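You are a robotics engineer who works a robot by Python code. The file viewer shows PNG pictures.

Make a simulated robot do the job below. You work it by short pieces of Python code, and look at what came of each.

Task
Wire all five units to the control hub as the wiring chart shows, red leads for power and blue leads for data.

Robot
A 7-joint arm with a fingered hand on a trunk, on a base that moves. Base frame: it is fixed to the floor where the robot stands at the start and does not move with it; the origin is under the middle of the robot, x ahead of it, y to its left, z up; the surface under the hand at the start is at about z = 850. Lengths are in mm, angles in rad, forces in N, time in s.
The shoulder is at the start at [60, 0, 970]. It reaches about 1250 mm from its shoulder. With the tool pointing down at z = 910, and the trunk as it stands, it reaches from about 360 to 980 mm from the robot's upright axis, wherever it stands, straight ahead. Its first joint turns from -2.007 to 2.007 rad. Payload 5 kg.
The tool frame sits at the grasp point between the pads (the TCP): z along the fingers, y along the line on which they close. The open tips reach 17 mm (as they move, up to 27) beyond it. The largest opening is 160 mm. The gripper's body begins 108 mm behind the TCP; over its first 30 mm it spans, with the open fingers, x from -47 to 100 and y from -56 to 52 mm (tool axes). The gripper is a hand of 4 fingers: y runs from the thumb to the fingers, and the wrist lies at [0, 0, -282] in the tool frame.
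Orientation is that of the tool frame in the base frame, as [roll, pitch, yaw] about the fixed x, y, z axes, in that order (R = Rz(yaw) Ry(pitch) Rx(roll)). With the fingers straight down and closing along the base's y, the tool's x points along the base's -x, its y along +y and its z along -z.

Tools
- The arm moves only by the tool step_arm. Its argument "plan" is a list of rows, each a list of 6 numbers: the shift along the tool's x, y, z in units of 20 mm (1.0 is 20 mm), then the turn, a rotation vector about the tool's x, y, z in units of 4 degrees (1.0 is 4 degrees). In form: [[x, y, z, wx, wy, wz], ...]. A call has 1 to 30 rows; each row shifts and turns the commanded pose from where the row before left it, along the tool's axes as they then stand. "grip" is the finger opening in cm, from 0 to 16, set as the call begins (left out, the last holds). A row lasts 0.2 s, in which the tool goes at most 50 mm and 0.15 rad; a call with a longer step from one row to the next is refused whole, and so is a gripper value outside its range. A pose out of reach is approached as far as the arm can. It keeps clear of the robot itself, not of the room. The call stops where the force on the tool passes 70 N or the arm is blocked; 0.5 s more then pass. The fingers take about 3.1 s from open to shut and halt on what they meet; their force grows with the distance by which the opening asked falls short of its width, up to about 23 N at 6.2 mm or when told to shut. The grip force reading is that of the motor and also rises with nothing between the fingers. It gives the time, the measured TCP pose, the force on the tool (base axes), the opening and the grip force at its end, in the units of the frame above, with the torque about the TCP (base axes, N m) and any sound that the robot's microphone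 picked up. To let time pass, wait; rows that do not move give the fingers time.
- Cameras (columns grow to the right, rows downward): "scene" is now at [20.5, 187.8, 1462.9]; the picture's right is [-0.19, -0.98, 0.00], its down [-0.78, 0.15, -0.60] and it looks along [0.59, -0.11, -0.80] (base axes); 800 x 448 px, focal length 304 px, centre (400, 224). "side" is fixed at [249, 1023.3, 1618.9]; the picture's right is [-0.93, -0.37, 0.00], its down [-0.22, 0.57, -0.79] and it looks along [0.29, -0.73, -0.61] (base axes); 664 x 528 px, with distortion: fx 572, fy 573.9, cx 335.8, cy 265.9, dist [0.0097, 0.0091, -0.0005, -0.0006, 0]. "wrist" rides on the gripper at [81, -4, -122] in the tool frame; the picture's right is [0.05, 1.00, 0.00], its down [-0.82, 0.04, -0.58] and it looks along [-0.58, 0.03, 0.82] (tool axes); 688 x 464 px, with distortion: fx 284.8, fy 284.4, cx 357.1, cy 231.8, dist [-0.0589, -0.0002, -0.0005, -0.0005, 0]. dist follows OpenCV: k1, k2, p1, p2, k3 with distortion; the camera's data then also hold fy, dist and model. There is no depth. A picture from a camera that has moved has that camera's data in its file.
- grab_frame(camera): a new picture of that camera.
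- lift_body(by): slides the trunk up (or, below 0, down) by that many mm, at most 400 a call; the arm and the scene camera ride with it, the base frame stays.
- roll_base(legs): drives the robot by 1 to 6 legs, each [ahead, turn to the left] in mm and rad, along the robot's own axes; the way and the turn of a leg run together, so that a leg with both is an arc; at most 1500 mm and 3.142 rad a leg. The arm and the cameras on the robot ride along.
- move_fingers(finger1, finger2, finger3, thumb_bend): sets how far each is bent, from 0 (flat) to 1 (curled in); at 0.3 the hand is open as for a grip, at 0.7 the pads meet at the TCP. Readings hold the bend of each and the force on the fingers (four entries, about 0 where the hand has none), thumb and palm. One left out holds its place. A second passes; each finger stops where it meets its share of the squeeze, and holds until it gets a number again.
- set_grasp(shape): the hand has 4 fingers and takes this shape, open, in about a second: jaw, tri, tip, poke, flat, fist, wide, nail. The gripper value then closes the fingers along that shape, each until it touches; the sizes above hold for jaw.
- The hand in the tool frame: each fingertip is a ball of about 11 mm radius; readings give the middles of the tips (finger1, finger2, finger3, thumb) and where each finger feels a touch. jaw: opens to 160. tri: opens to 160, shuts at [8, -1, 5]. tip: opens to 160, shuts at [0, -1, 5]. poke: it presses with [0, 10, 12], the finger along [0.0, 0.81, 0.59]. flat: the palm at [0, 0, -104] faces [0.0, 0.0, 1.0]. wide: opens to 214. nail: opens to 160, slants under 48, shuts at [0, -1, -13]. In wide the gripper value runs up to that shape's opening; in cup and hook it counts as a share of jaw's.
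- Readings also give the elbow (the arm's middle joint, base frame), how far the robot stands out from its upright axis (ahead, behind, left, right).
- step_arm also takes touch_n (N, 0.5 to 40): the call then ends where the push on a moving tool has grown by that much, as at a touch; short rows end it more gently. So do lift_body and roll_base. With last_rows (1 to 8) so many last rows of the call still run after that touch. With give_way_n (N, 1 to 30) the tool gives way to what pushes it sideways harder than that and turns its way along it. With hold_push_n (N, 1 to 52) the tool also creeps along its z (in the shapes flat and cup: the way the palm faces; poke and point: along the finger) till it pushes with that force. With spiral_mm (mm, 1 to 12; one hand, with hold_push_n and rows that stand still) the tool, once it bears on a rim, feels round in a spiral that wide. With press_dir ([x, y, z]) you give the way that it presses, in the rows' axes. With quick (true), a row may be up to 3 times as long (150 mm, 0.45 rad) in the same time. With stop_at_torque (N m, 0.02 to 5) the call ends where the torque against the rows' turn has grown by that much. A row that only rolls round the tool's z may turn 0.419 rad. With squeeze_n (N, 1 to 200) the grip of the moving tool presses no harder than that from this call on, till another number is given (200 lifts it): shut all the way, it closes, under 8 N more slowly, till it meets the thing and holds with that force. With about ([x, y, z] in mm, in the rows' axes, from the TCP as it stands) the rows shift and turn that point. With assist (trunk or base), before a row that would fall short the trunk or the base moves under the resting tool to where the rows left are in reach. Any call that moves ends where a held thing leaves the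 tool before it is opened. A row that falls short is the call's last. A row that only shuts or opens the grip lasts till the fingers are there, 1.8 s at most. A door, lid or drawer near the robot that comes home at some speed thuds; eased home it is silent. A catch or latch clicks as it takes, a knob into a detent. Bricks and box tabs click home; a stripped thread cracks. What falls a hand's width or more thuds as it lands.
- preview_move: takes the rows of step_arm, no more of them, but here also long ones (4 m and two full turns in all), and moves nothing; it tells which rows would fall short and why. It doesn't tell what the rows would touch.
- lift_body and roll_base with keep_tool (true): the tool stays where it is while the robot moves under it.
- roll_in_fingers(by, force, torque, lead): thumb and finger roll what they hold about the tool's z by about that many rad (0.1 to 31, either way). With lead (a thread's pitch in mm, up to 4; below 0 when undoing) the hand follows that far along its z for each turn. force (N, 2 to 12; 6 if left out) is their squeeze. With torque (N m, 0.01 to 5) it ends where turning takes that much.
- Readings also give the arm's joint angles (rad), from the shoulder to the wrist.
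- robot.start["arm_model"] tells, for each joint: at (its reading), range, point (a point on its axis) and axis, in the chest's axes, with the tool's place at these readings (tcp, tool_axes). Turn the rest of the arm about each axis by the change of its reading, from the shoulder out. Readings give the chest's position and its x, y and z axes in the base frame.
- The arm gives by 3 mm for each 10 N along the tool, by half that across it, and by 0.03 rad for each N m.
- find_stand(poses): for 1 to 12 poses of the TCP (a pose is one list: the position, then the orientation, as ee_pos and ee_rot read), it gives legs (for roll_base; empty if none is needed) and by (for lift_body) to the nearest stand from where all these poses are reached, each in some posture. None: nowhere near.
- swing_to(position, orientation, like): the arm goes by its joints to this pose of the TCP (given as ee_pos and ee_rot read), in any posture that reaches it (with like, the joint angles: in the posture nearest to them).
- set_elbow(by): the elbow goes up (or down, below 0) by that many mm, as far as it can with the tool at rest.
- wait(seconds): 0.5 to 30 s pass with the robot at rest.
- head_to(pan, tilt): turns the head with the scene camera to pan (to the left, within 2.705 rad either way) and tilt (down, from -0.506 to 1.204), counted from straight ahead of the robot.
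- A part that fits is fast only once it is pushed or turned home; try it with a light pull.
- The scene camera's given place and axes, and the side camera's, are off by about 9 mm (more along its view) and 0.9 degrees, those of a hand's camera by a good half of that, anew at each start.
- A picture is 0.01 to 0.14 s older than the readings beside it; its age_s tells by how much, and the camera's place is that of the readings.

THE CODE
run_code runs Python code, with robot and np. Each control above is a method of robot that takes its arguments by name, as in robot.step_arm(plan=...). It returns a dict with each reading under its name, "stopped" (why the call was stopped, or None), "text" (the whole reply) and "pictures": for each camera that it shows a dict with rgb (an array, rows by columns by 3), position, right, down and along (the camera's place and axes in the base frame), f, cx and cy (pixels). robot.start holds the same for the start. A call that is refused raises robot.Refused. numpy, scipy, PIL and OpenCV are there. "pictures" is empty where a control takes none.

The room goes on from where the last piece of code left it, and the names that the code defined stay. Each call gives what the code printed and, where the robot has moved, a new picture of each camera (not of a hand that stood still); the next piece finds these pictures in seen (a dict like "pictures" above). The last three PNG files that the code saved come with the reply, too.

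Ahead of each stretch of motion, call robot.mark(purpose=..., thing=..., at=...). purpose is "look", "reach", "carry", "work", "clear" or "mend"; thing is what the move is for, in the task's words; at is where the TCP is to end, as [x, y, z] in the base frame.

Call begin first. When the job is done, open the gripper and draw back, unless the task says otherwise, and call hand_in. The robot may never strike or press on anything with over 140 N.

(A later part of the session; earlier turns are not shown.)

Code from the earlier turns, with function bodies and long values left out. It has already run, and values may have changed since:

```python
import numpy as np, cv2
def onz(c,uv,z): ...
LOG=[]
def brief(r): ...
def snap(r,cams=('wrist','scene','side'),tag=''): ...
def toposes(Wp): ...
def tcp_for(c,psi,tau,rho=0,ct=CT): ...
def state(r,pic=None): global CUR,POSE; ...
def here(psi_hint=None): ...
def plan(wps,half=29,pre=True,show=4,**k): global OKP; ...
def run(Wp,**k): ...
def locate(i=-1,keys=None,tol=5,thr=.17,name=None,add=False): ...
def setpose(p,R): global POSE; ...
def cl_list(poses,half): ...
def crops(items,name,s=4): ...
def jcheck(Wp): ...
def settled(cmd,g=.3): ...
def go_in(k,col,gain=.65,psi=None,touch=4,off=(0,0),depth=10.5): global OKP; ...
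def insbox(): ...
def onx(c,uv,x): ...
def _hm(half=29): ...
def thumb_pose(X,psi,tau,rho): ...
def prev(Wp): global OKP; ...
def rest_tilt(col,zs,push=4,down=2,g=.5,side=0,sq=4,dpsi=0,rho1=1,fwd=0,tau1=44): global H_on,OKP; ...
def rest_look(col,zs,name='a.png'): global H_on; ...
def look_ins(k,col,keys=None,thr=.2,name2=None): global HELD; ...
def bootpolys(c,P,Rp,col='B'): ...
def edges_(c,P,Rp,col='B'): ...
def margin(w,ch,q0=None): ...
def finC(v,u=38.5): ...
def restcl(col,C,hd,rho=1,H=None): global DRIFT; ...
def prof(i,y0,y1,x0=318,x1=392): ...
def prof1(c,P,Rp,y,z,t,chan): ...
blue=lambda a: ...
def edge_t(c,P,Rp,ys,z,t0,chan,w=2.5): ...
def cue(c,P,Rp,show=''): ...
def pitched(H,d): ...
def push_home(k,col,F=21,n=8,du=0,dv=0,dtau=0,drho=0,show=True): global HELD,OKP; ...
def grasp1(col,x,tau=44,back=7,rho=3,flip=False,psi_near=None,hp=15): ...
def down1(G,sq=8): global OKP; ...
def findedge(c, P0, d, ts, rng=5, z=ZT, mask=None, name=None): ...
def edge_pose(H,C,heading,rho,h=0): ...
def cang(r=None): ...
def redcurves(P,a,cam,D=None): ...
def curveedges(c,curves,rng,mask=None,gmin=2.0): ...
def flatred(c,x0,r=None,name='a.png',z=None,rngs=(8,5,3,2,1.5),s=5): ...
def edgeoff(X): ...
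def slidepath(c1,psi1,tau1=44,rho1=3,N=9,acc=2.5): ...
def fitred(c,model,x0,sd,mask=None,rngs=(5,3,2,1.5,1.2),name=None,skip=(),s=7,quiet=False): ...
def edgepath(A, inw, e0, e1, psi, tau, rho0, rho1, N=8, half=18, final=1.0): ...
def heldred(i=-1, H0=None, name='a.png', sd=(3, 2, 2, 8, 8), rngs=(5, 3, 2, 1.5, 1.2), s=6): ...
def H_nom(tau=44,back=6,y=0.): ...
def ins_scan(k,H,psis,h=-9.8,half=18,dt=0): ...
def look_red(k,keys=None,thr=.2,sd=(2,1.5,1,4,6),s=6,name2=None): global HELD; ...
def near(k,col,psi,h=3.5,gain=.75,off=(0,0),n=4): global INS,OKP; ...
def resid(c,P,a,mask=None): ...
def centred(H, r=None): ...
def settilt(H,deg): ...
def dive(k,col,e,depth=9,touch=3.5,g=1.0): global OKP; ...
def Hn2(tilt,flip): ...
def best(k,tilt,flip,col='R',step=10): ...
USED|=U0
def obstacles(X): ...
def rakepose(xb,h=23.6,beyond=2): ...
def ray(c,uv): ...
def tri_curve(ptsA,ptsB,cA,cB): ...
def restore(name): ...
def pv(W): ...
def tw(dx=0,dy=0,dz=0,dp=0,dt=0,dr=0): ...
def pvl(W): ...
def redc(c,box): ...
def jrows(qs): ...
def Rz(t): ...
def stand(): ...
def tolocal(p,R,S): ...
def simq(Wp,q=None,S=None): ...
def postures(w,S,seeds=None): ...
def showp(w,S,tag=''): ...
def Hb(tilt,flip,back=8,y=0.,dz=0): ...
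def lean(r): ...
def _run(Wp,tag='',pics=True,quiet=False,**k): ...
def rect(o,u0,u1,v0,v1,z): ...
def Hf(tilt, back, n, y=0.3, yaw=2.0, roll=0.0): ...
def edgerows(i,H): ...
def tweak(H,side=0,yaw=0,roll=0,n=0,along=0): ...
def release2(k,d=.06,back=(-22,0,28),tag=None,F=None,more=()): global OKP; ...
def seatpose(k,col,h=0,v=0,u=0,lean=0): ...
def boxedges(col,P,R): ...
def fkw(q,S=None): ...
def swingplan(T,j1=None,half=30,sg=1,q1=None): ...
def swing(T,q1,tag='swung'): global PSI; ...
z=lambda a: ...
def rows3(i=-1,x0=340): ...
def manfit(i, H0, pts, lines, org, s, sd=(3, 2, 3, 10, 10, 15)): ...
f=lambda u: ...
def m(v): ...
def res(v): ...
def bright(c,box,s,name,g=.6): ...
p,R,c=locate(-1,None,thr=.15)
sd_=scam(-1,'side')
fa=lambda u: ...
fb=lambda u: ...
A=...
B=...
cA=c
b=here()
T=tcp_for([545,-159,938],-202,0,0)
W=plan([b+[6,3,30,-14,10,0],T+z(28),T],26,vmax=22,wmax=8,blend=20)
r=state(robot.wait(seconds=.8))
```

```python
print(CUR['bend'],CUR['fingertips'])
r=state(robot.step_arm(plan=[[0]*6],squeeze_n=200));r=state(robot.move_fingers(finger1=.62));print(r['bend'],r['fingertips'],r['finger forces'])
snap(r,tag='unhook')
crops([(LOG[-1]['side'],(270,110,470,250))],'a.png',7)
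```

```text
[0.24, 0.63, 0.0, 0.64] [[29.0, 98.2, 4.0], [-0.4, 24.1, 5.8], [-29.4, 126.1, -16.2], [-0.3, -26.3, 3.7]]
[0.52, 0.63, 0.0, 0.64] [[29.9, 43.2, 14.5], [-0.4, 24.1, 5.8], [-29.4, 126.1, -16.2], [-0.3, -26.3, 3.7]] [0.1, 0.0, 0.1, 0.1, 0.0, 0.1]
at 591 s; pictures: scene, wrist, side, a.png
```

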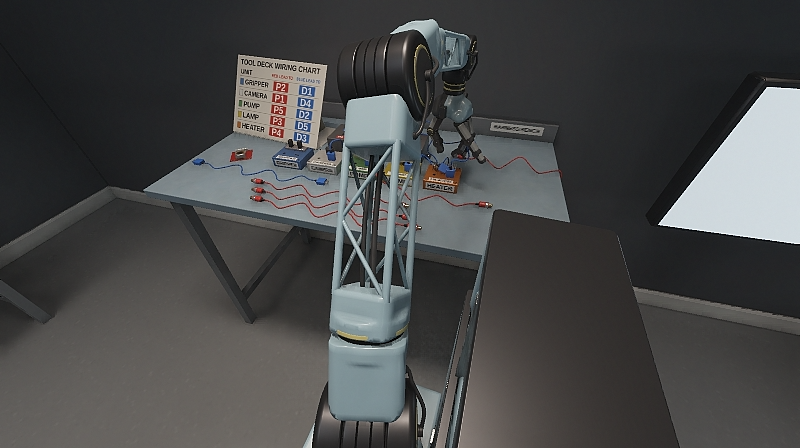

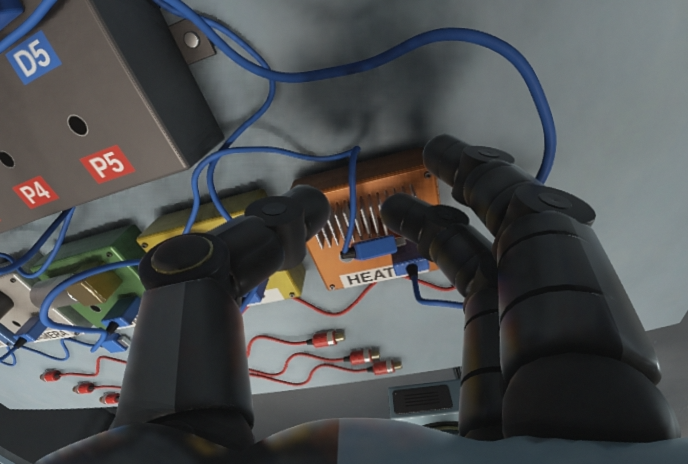

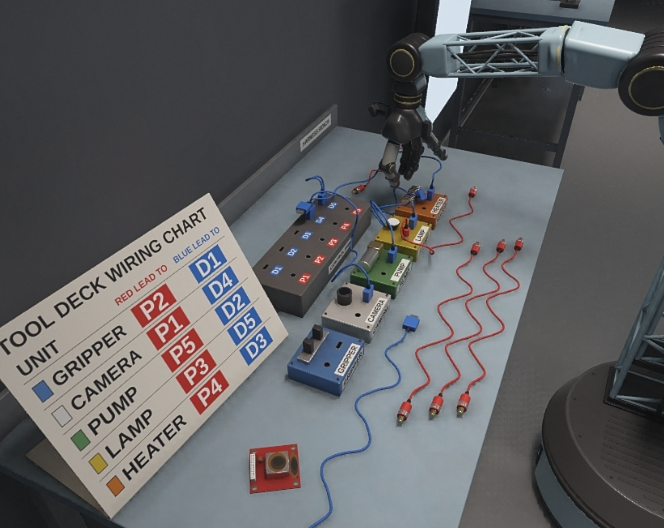

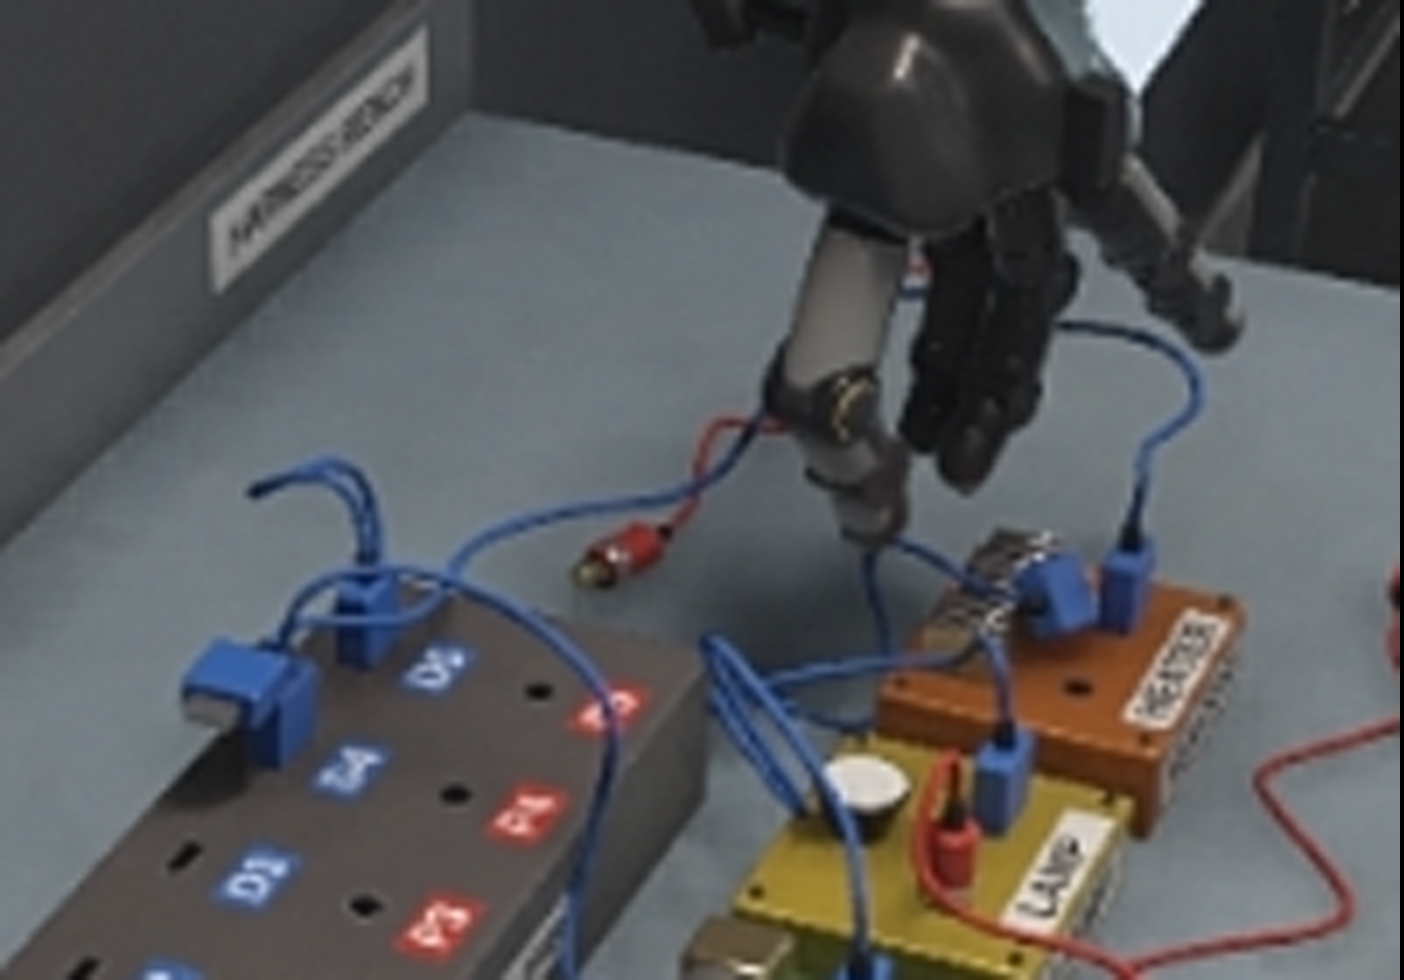

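```python
p,R,c=locate(-1,None,thr=.2);setpose(p,R)
bright(LOG[-1]['wrist'],(300,130,420,280),8,'b.png')
im=c['rgb'].astype(float);bl=im[...,2]-im[...,0]
pts=[]
for y in range(152,250,8):
    xs=np.arange(340,366);w=np.clip(bl[y,340:366]-25,0,None);pts.append(((w*xs).sum()/w.sum(),y))
print(np.round(pts,1))
CB=tri_curve(pts,[fa(u) for u in((215,805),(300,785),(400,752),(500,745),(600,745),(700,727),(800,687),(870,615),(882,540),(840,460))],c,cA)
print([np.round(R.T@(X-p),1) for X in CB])
```

```text
locate [ 1.75 -1.1  -1.6  -3.16 -0.4  -1.73] {'P5': (np.float64(0.06), [0.0, -0.1]), 'cP': (np.float64(0.14), [0.2, 0.1]), 'pP': (np.float64(0.06), [-0.0, 0.1])}
[[350.4 152. ]
 [352.6 160. ]
 [352.  168. ]
 [351.5 176. ]
 [352.  184. ]
 [352.5 192. ]
 [352.6 200. ]
 [352.6 208. ]
 [352.2 216. ]
 [351.1 224. ]
 [349.5 232. ]
 [347.2 240. ]
 [356.6 248. ]]
(np.float64(350.4423076923077), 152) [ 563. -163.  896.] 0.0
(np.float64(352.625), 160) [ 561. -163.  905.] 0.0
(np.float64(351.9672131147541), 168) [ 557. -162.  908.] 0.1
(np.float64(351.515625), 176) [ 554. -160.  911.] 0.0
(np.float64(352.01290322580644), 184) [ 549. -159.  912.] 0.1
(np.float64(352.5238095238095), 192) [ 544. -158.  912.] 0.0
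(np.float64(352.6105769230769), 200) [ 539. -156.  912.] 0.0
(np.float64(352.56451612903226), 208) [ 533. -154.  911.] 0.1
(np.float64(352.20338983050846), 216) [ 526. -151.  909.] 0.0
(np.float64(351.14814814814815), 224) [ 520. -148.  908.] 0.1
(np.float64(349.46031746031747), 232) [ 515. -145.  909.] 0.2
(np.float64(347.1875), 240) [ 510. -142.  911.] 0.0
(np.float64(356.55337078651684), 248) [ 497. -144.  905.] 0.0
[array([17.5, -4.6, 44.9]), array([15.9, -3.1, 36. ]), array([12.4, -3.3, 32.5]), array([ 8.6, -3.3, 29.5]), array([ 3.8, -2.8, 28.9]), array([-1.3, -2.2, 28.5]), array([-7.1, -1.9, 29. ]), array([-13.5,  -1.6,  30.3]), array([-20.6,  -1.5,  32. ]), array([-27.5,  -1.9,  32.8]), array([-33.5,  -2.8,  32. ]), array([-39.1,  -4. ,  30.3]), array([-50.3,   3. ,  35.9])]
at 591 s; pictures: b.png
```

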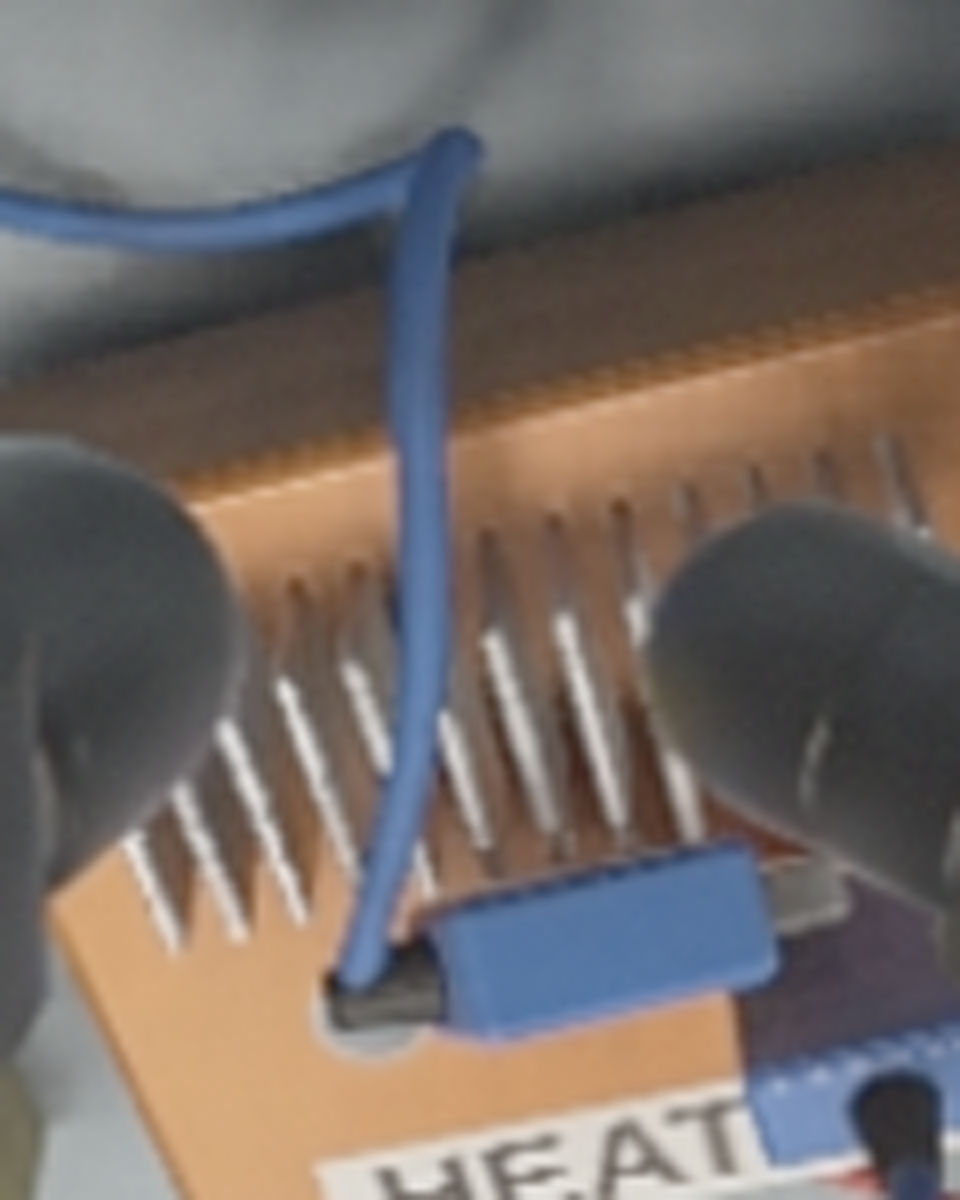

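```python
b=here();T=b.copy();T[:3]+=R@np.array([-.5,-1.0,23.8]);OKP=True
robot.mark(purpose='mend',thing='blue lead: take its cable to lift the plug out',at=T[:3].round().tolist())
r=run(np.array([b+(T-b)*f for f in(0,.15,.4,.65,.85,.97,1,1)]),pics=False,squeeze_n=12);print(r.get('touch'))
snap(r,cams=('wrist',));c0_=LOG[-1]['wrist']
r=state(robot.move_fingers(finger2=.78,thumb_bend=.78));brief(r);print(r.get('touch'),r['fingertips']);snap(r,tag='cable pinch')
crops([(c0_,(300,150,420,290)),(LOG[-1]['wrist'],(300,150,420,290))],'b.png',7)
```

```text
t 592.9 stop None pos [ 544.2 -159.2  919.8] psi/tau/roll [158.2   0.1   0.2] F [-0.5  0.4 -0.7] open 47.9 gf 0.1
  bend [0.6, 0.63, 0.0, 0.64] ff [0.0, 0.0, 0.1, 0.1, 0.0, 0.0] tips [-0.4, 24.1, 5.8] [-0.3, -26.3, 3.7] q [ 1.28  0.65 -0.38  1.2   0.23  1.33  1.76]
  miss [ 0.46 -0.58  1.79 -0.14  0.02  0.02] []
None
t 594.1 stop None pos [ 544.2 -159.2  919.8] psi/tau/roll [158.2   0.2   0.2] F [-0.09  0.11 -0.16] open 29.1 gf 0.1
  bend [0.62, 0.7, 0.0, 0.73] ff [0.0, 0.1, 0.1, 0.0, 0.1, 0.0] tips [-0.2, 12.9, 3.0] [0.3, -5.2, -0.3] q [ 1.28  0.65 -0.38  1.2   0.23  1.33  1.76]
None [[29.5, 27.4, 6.2], [-0.2, 12.9, 3.0], [-29.4, 126.1, -16.2], [0.3, -5.2, -0.3]]
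at 594 s; pictures: scene, wrist, side, b.png
```

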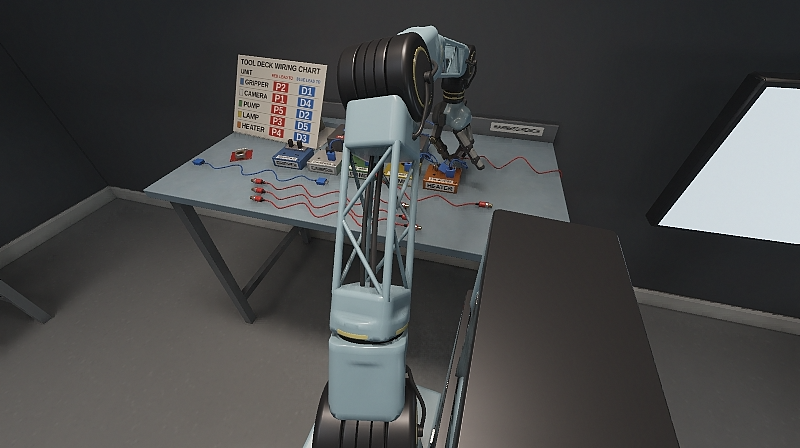

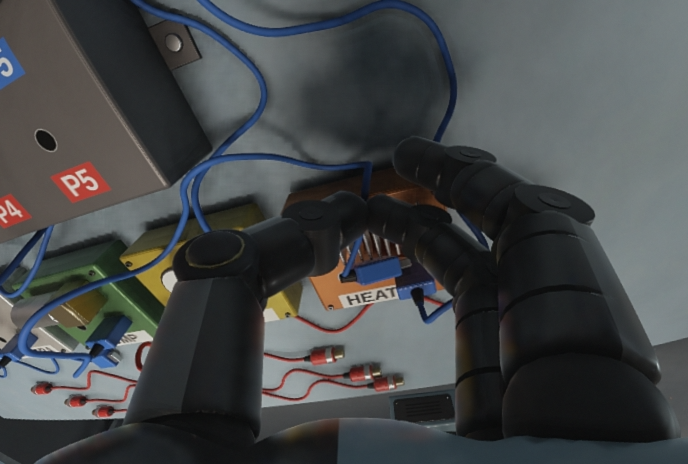

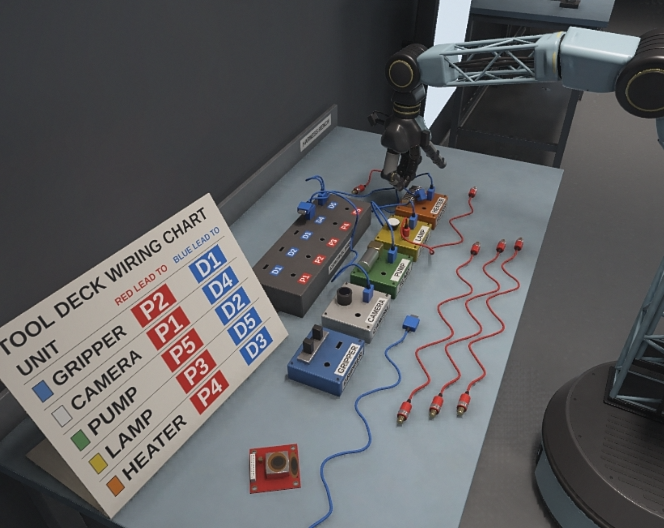

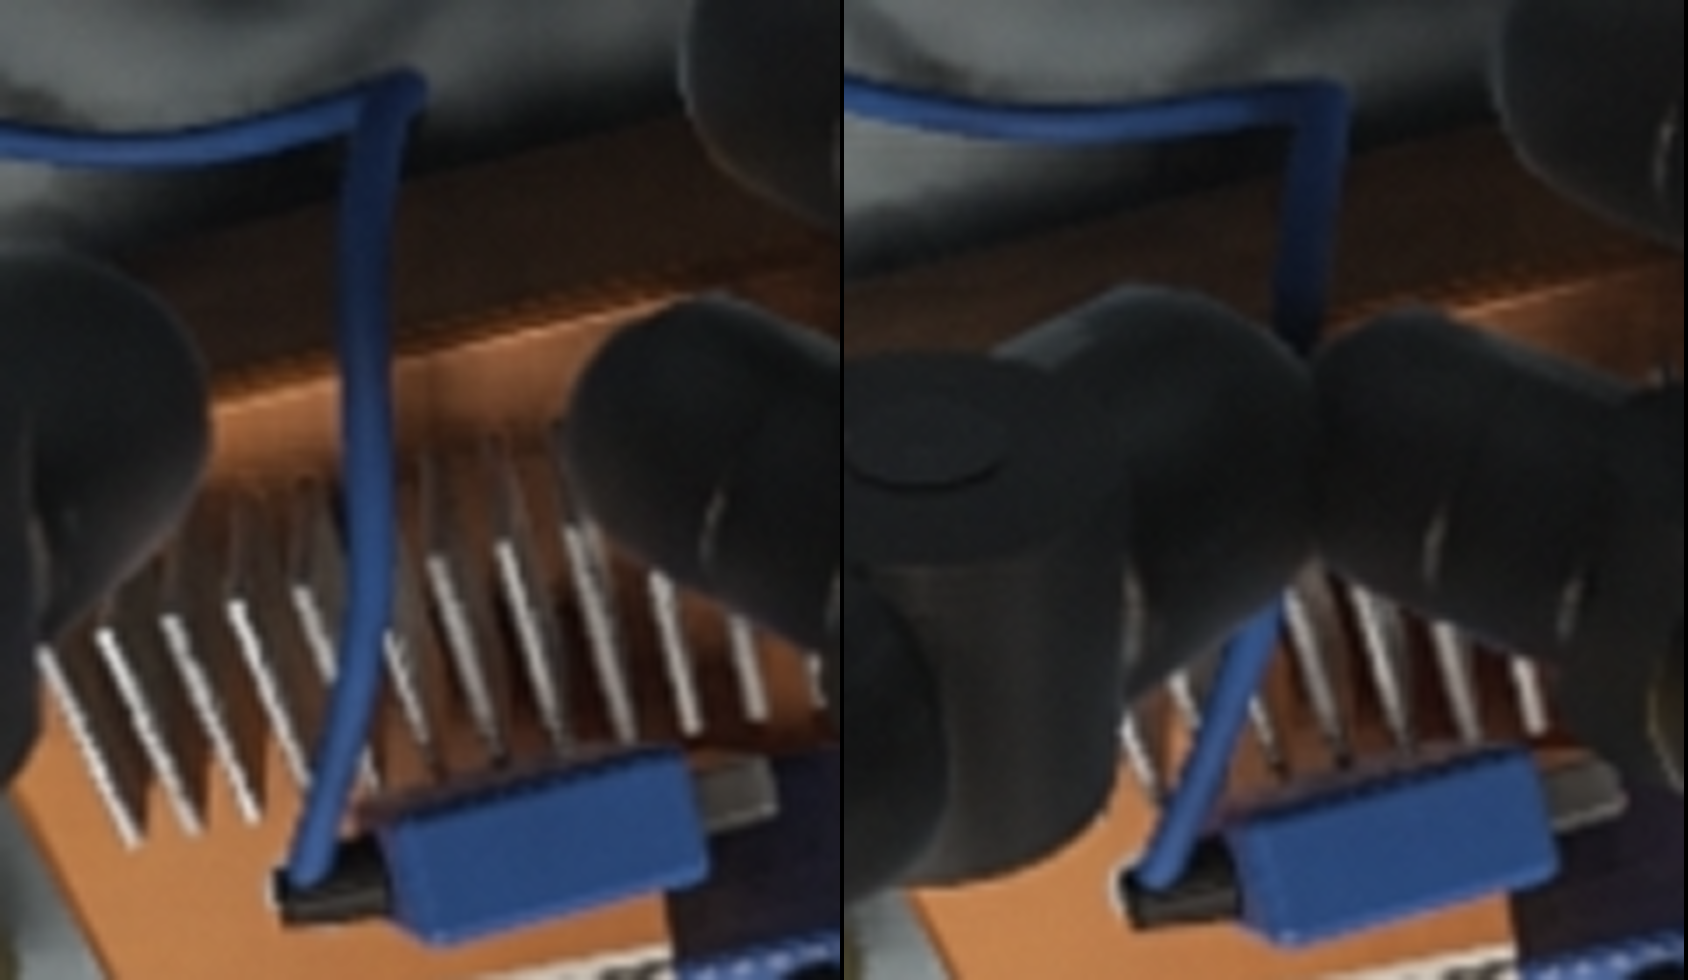

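```python
r=state(robot.move_fingers(finger2=.655,thumb_bend=.655));print(r['fingertips'])
b=here();r=run(np.array([b,b+z(-2),b+z(-4.2),b+z(-4.6),b+z(-4.6)]),pics=False);snap(r,cams=('wrist',));c0_=LOG[-1]['wrist']
r=state(robot.move_fingers(finger2=.735,thumb_bend=.715));brief(r);print(r.get('touch'),r['fingertips']);snap(r,tag='cable pinch')
crops([(c0_,(300,150,420,290)),(LOG[-1]['wrist'],(300,150,420,290))],'b.png',7)
```

```text
[[29.5, 27.4, 6.2], [-0.4, 20.6, 6.0], [-29.4, 126.1, -16.2], [-0.2, -22.4, 4.5]]
t 596.0 stop None pos [ 542.7 -159.   915.4] psi/tau/roll [158.2   0.1   0.2] F [-0.4 -0.1 -0.1] open 42.5 gf 0.1
  bend [0.62, 0.65, 0.0, 0.65] ff [0.1, 0.0, 0.1, 0.0, 0.0, 0.0] tips [-0.4, 20.6, 6.0] [-0.2, -22.4, 4.5] q [ 1.28  0.65 -0.38  1.21  0.23  1.32  1.76]
  miss [ 0.54  0.45  0.5  -0.03  0.07  0.01] []
t 597.1 stop None pos [ 542.6 -159.   915.6] psi/tau/roll [158.2   0.2   0.2] F [-0.16  0.22 -0.27] open 35.3 gf 0.1
  bend [0.62, 0.7, 0.0, 0.7] ff [0.0, 0.1, 0.1, 0.0, 0.1, 0.0] tips [-0.2, 11.5, 4.6] [0.6, -12.7, 4.0] q [ 1.28  0.65 -0.38  1.21  0.23  1.32  1.76]
None [[29.5, 27.4, 6.2], [-0.2, 11.5, 4.6], [-29.4, 126.1, -16.2], [0.6, -12.7, 4.0]]
at 597 s; pictures: scene, wrist, side, b.png
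```

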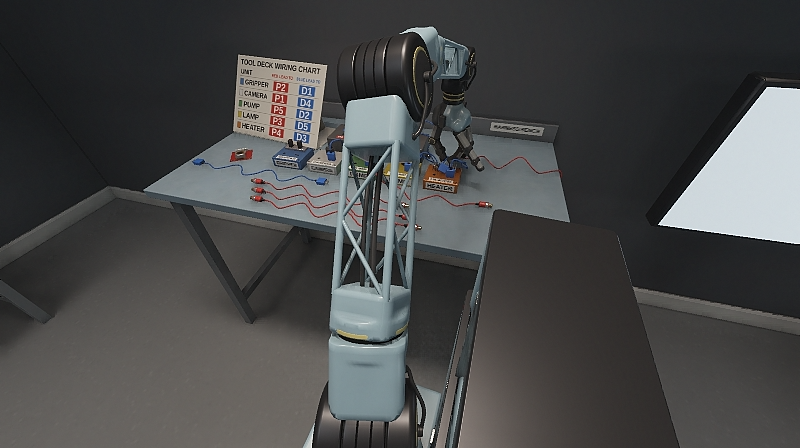

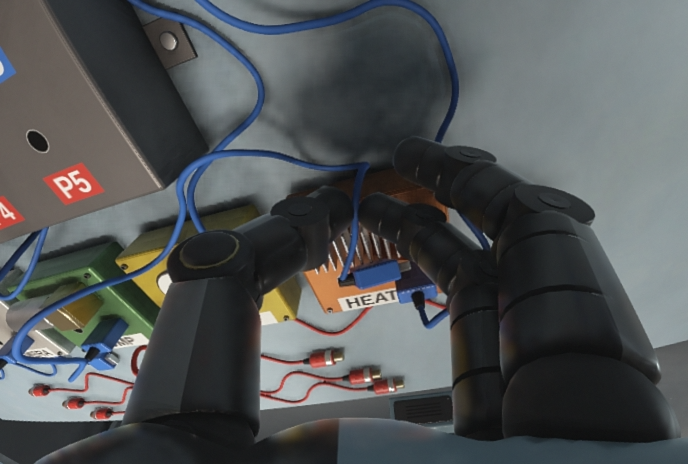

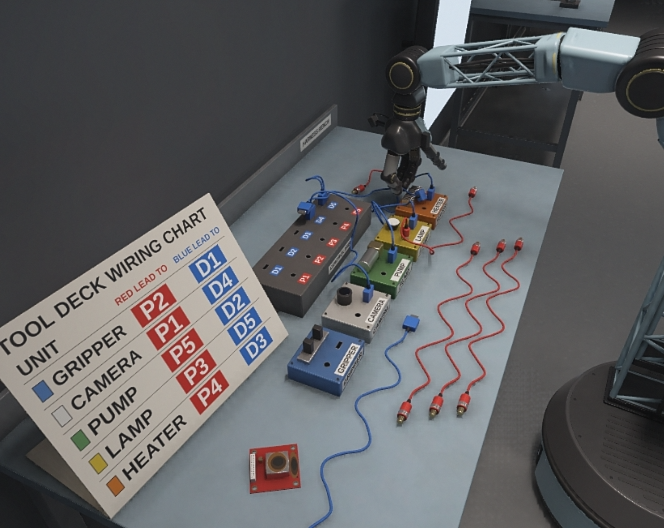

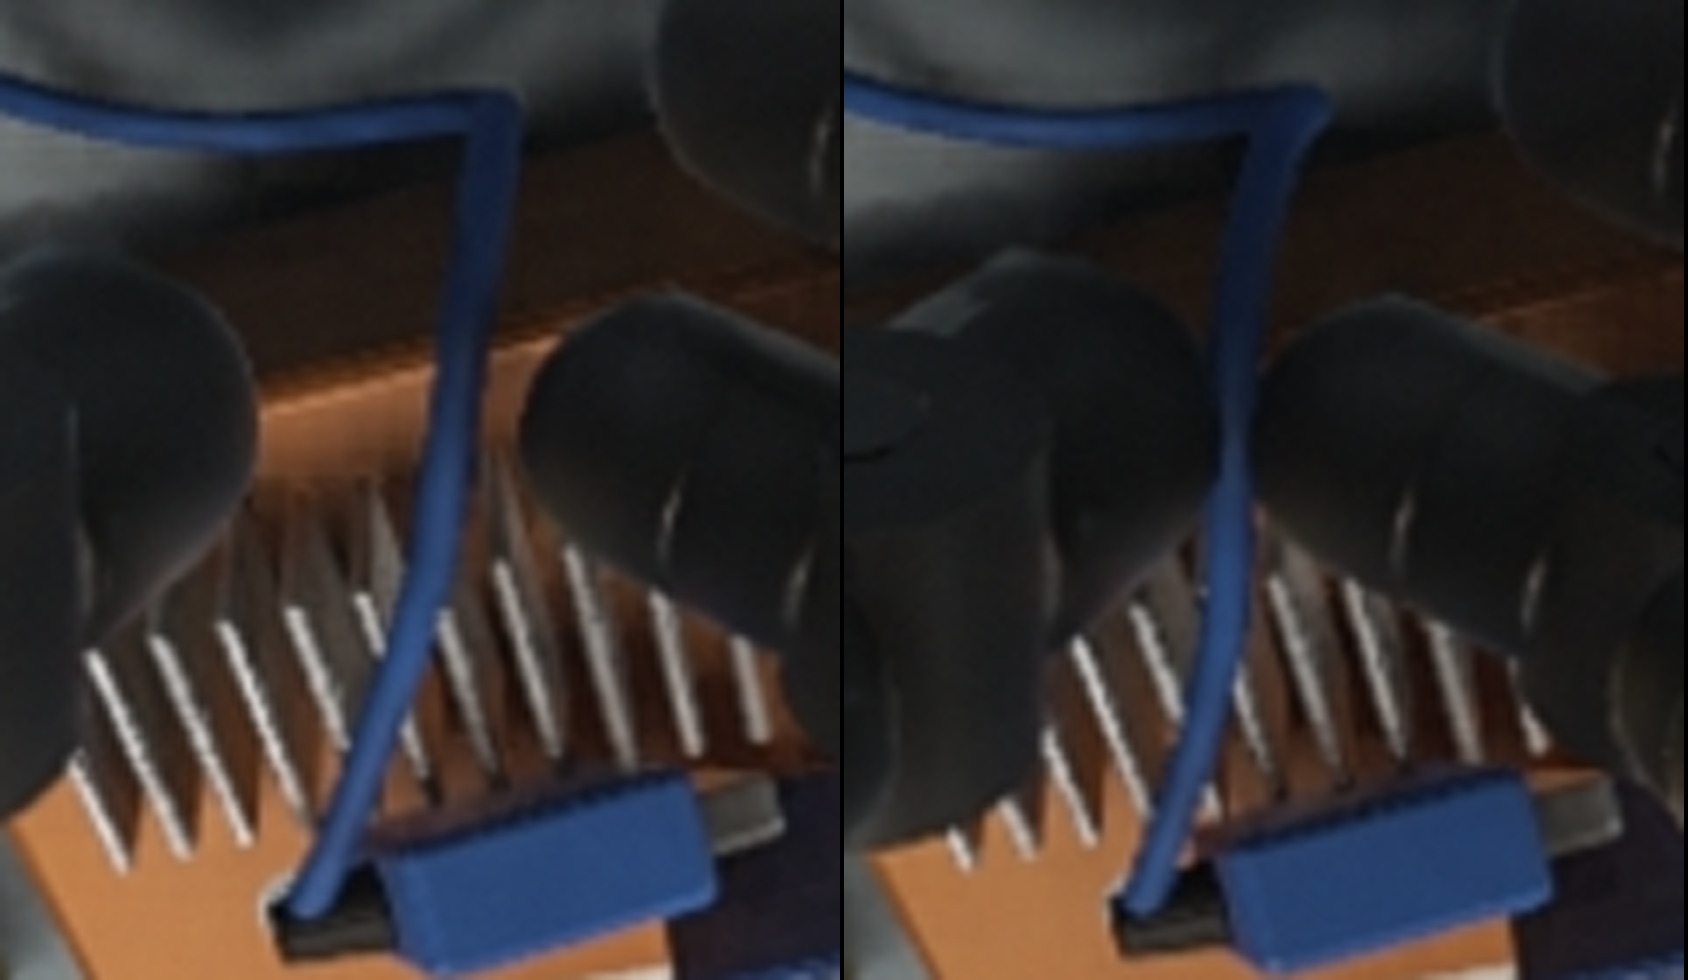

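```python
r=state(robot.wait(seconds=.5));brief(r);print(r.get('touch'),r['fingertips']);snap(r,cams=('wrist',),tag='cable pinch')
crops([(LOG[-1]['wrist'],(300,150,420,290))],'b.png',7)
```

```text
t 597.6 stop None pos [ 542.7 -159.   915.6] psi/tau/roll [158.2   0.2   0.2] F [-0.38  0.15 -0.15] open 35.4 gf 0.1
  bend [0.62, 0.7, 0.0, 0.7] ff [0.0, 0.0, 0.0, 0.0, 0.0, 0.0] tips [-0.2, 11.5, 4.6] [0.6, -12.7, 4.0] q [ 1.28  0.65 -0.38  1.21  0.23  1.32  1.76]
None [[29.5, 27.4, 6.2], [-0.2, 11.5, 4.6], [-29.4, 126.1, -16.2], [0.6, -12.7, 4.0]]
at 598 s; pictures: scene, wrist, side, b.png
```

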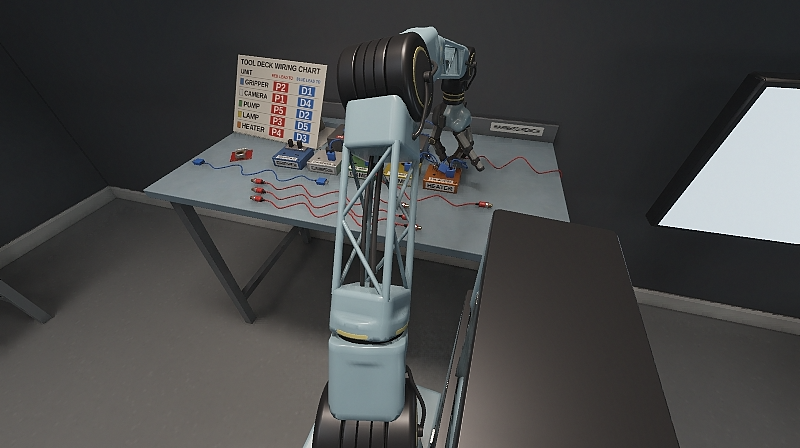

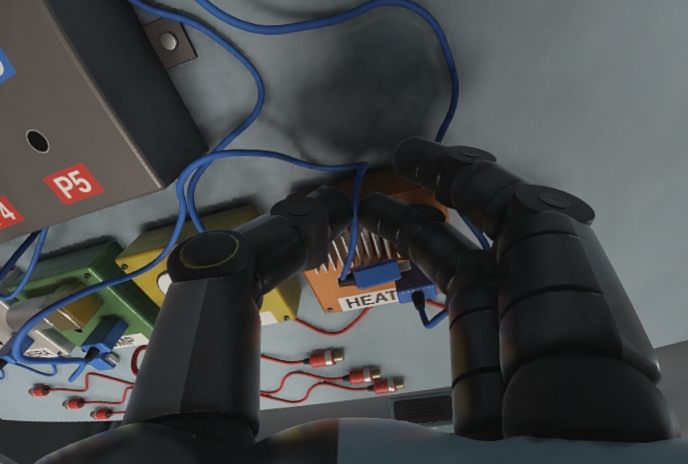

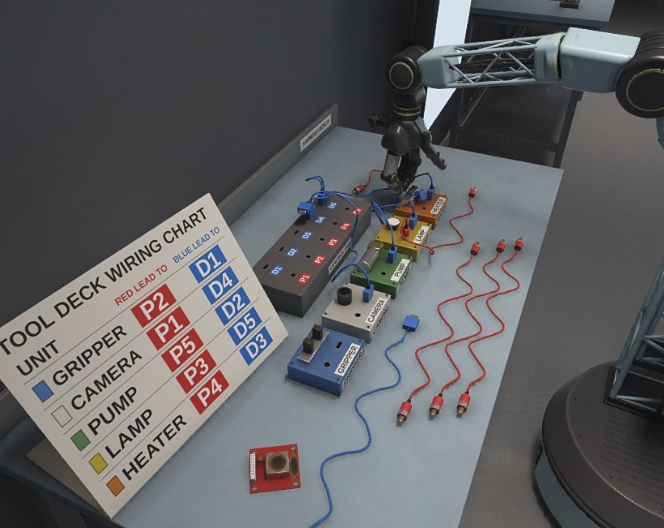

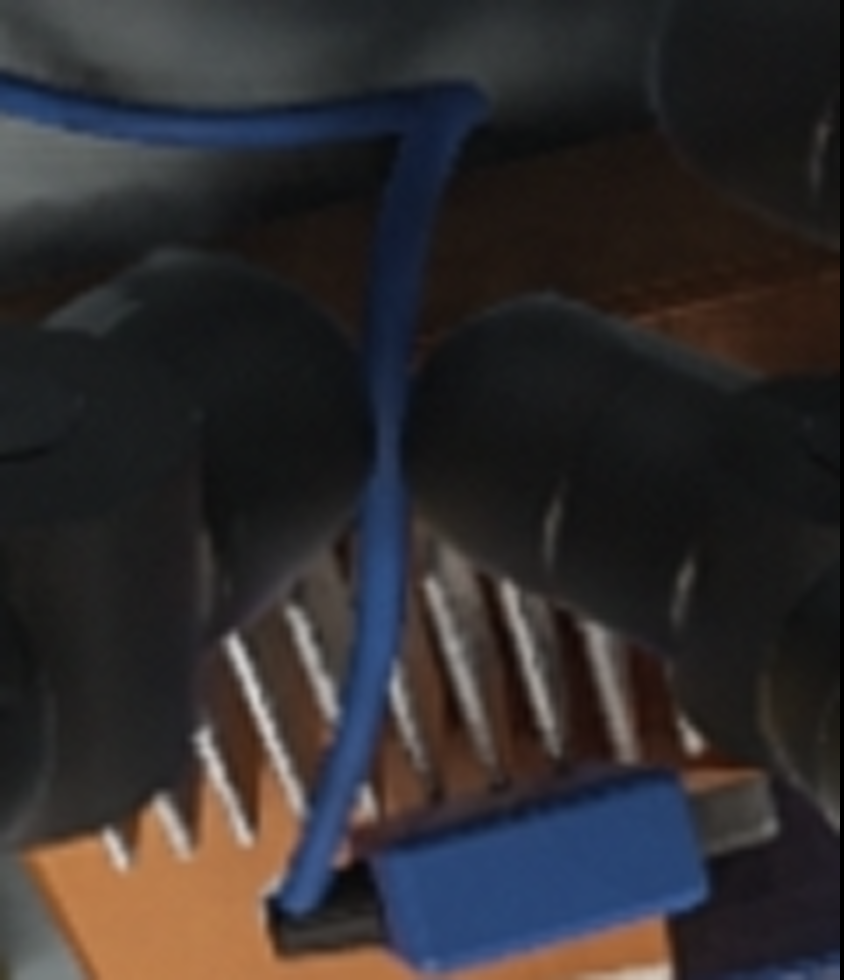

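```python
b=here();OKP=True
robot.mark(purpose='mend',thing='blue lead: lift its plug out by the cable',at=(b+z(20))[:3].round().tolist())
r=run(np.array([b+z(a) for a in(0,3,8,14,19,22,22)]),tag='test lift');print(r.get('touch'))
crops([(LOG[-1]['wrist'],(300,150,420,290)),(LOG[-1]['side'],(350,140,460,240))],'b.png',7)
```

```text
t 599.0 stop None pos [ 542.8 -161.1  936.7] psi/tau/roll [158.2   0.2   0.2] F [-0.5 -0.1  0.2] open 35.4 gf 0.0
  bend [0.62, 0.7, 0.0, 0.7] ff [0.0, 0.0, 0.1, 0.0, 0.0, 0.0] tips [-0.2, 11.5, 4.6] [0.6, -12.7, 4.0] q [ 1.28  0.64 -0.39  1.18  0.23  1.36  1.76]
  miss [-1.17  1.19  0.52 -0.01 -0.01  0.07] []
None
at 599 s; pictures: scene, wrist, side, b.png
```

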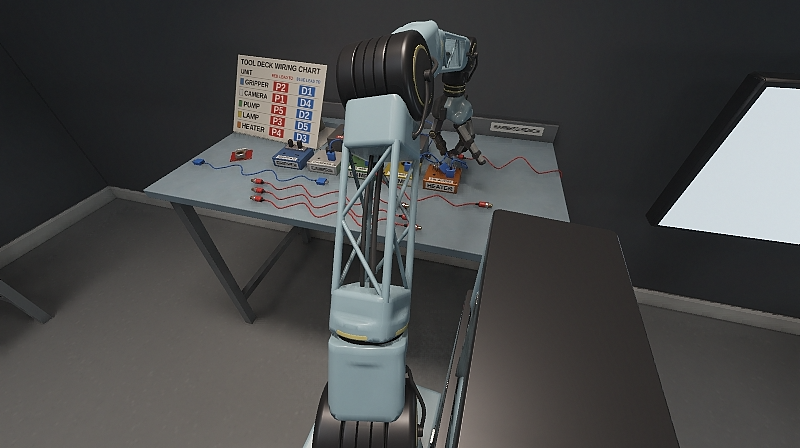

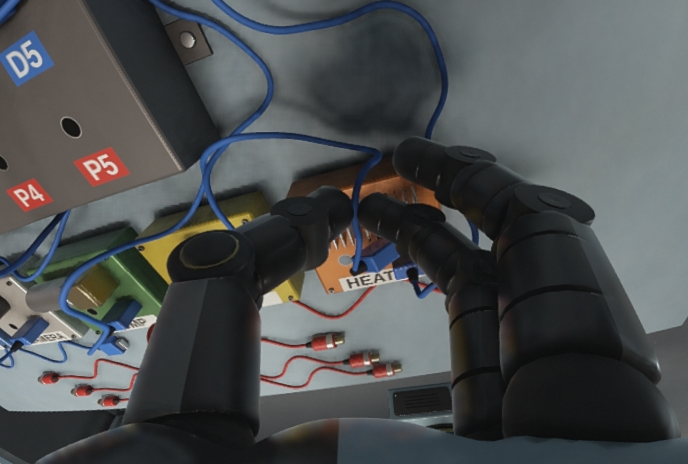

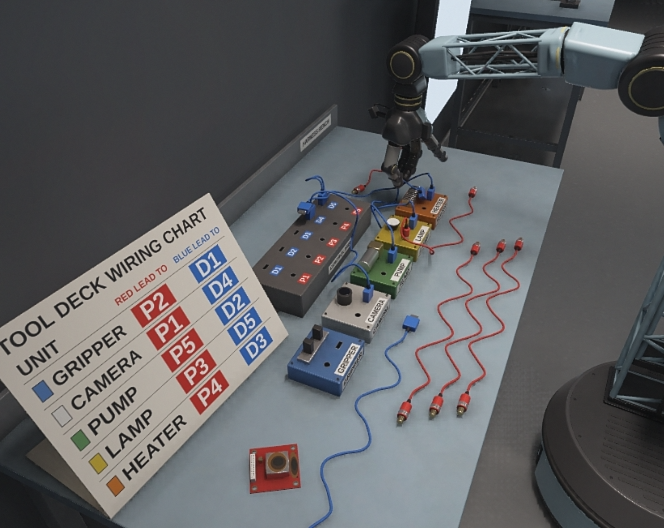

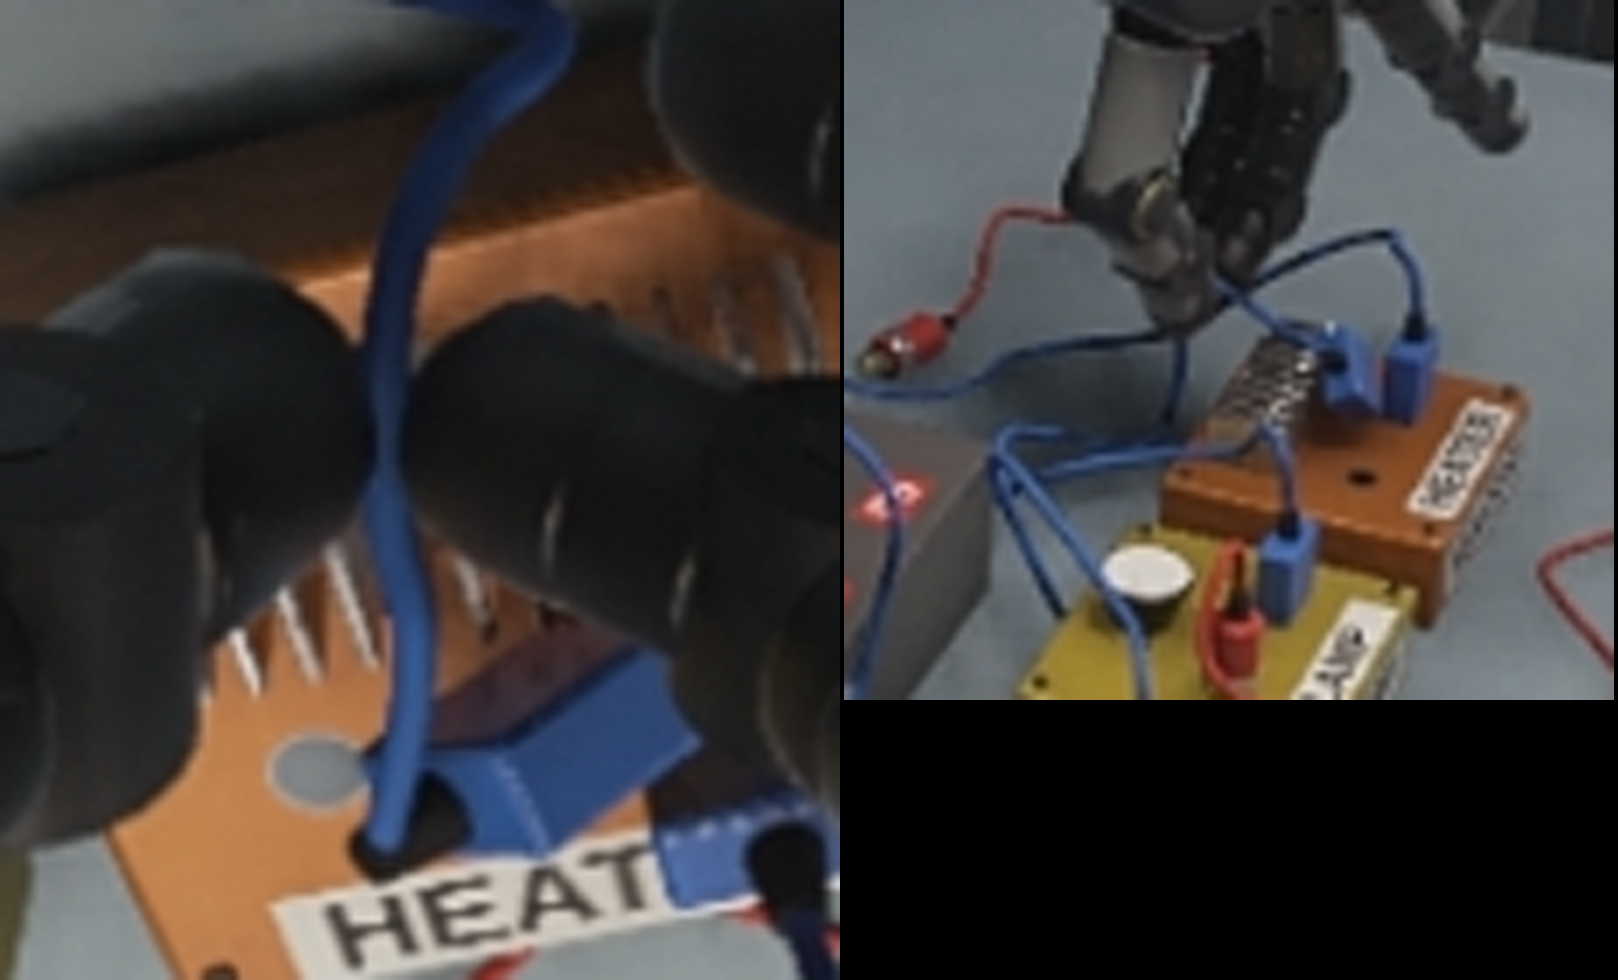

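```python
b=here();W=plan([b+[-25,6,50,0,0,0],b+[-35,8,105,0,0,0]],16,vmax=16,blend=15)
r=run(W,tag='dangling');print(r.get('touch'))
crops([(LOG[-1]['side'],(270,110,470,260))],'b.png',7)
```

```text
clear: feat h/f2 19.1@0, feat h/nail 22.5@0, feat h/thumb 24.9@0, unit h/nail 32.6@0
10 rows; every row is in reach
t 601.3 stop None pos [ 508.4 -150.4 1039.9] psi/tau/roll [158.2   0.2   0.2] F [-0.7 -0.5 -0.7] open 35.4 gf 0.0
  bend [0.62, 0.7, 0.0, 0.7] ff [0.0, 0.1, 0.0, 0.1, 0.0, 0.1] tips [-0.2, 11.5, 4.6] [0.6, -12.7, 4.0] q [ 1.27  0.54 -0.39  1.12  0.19  1.51  1.79]
  miss [ 1.59 -0.53 -1.38 -0.03  0.13 -0.02] []
None
at 602 s; pictures: scene, wrist, side, b.png
```

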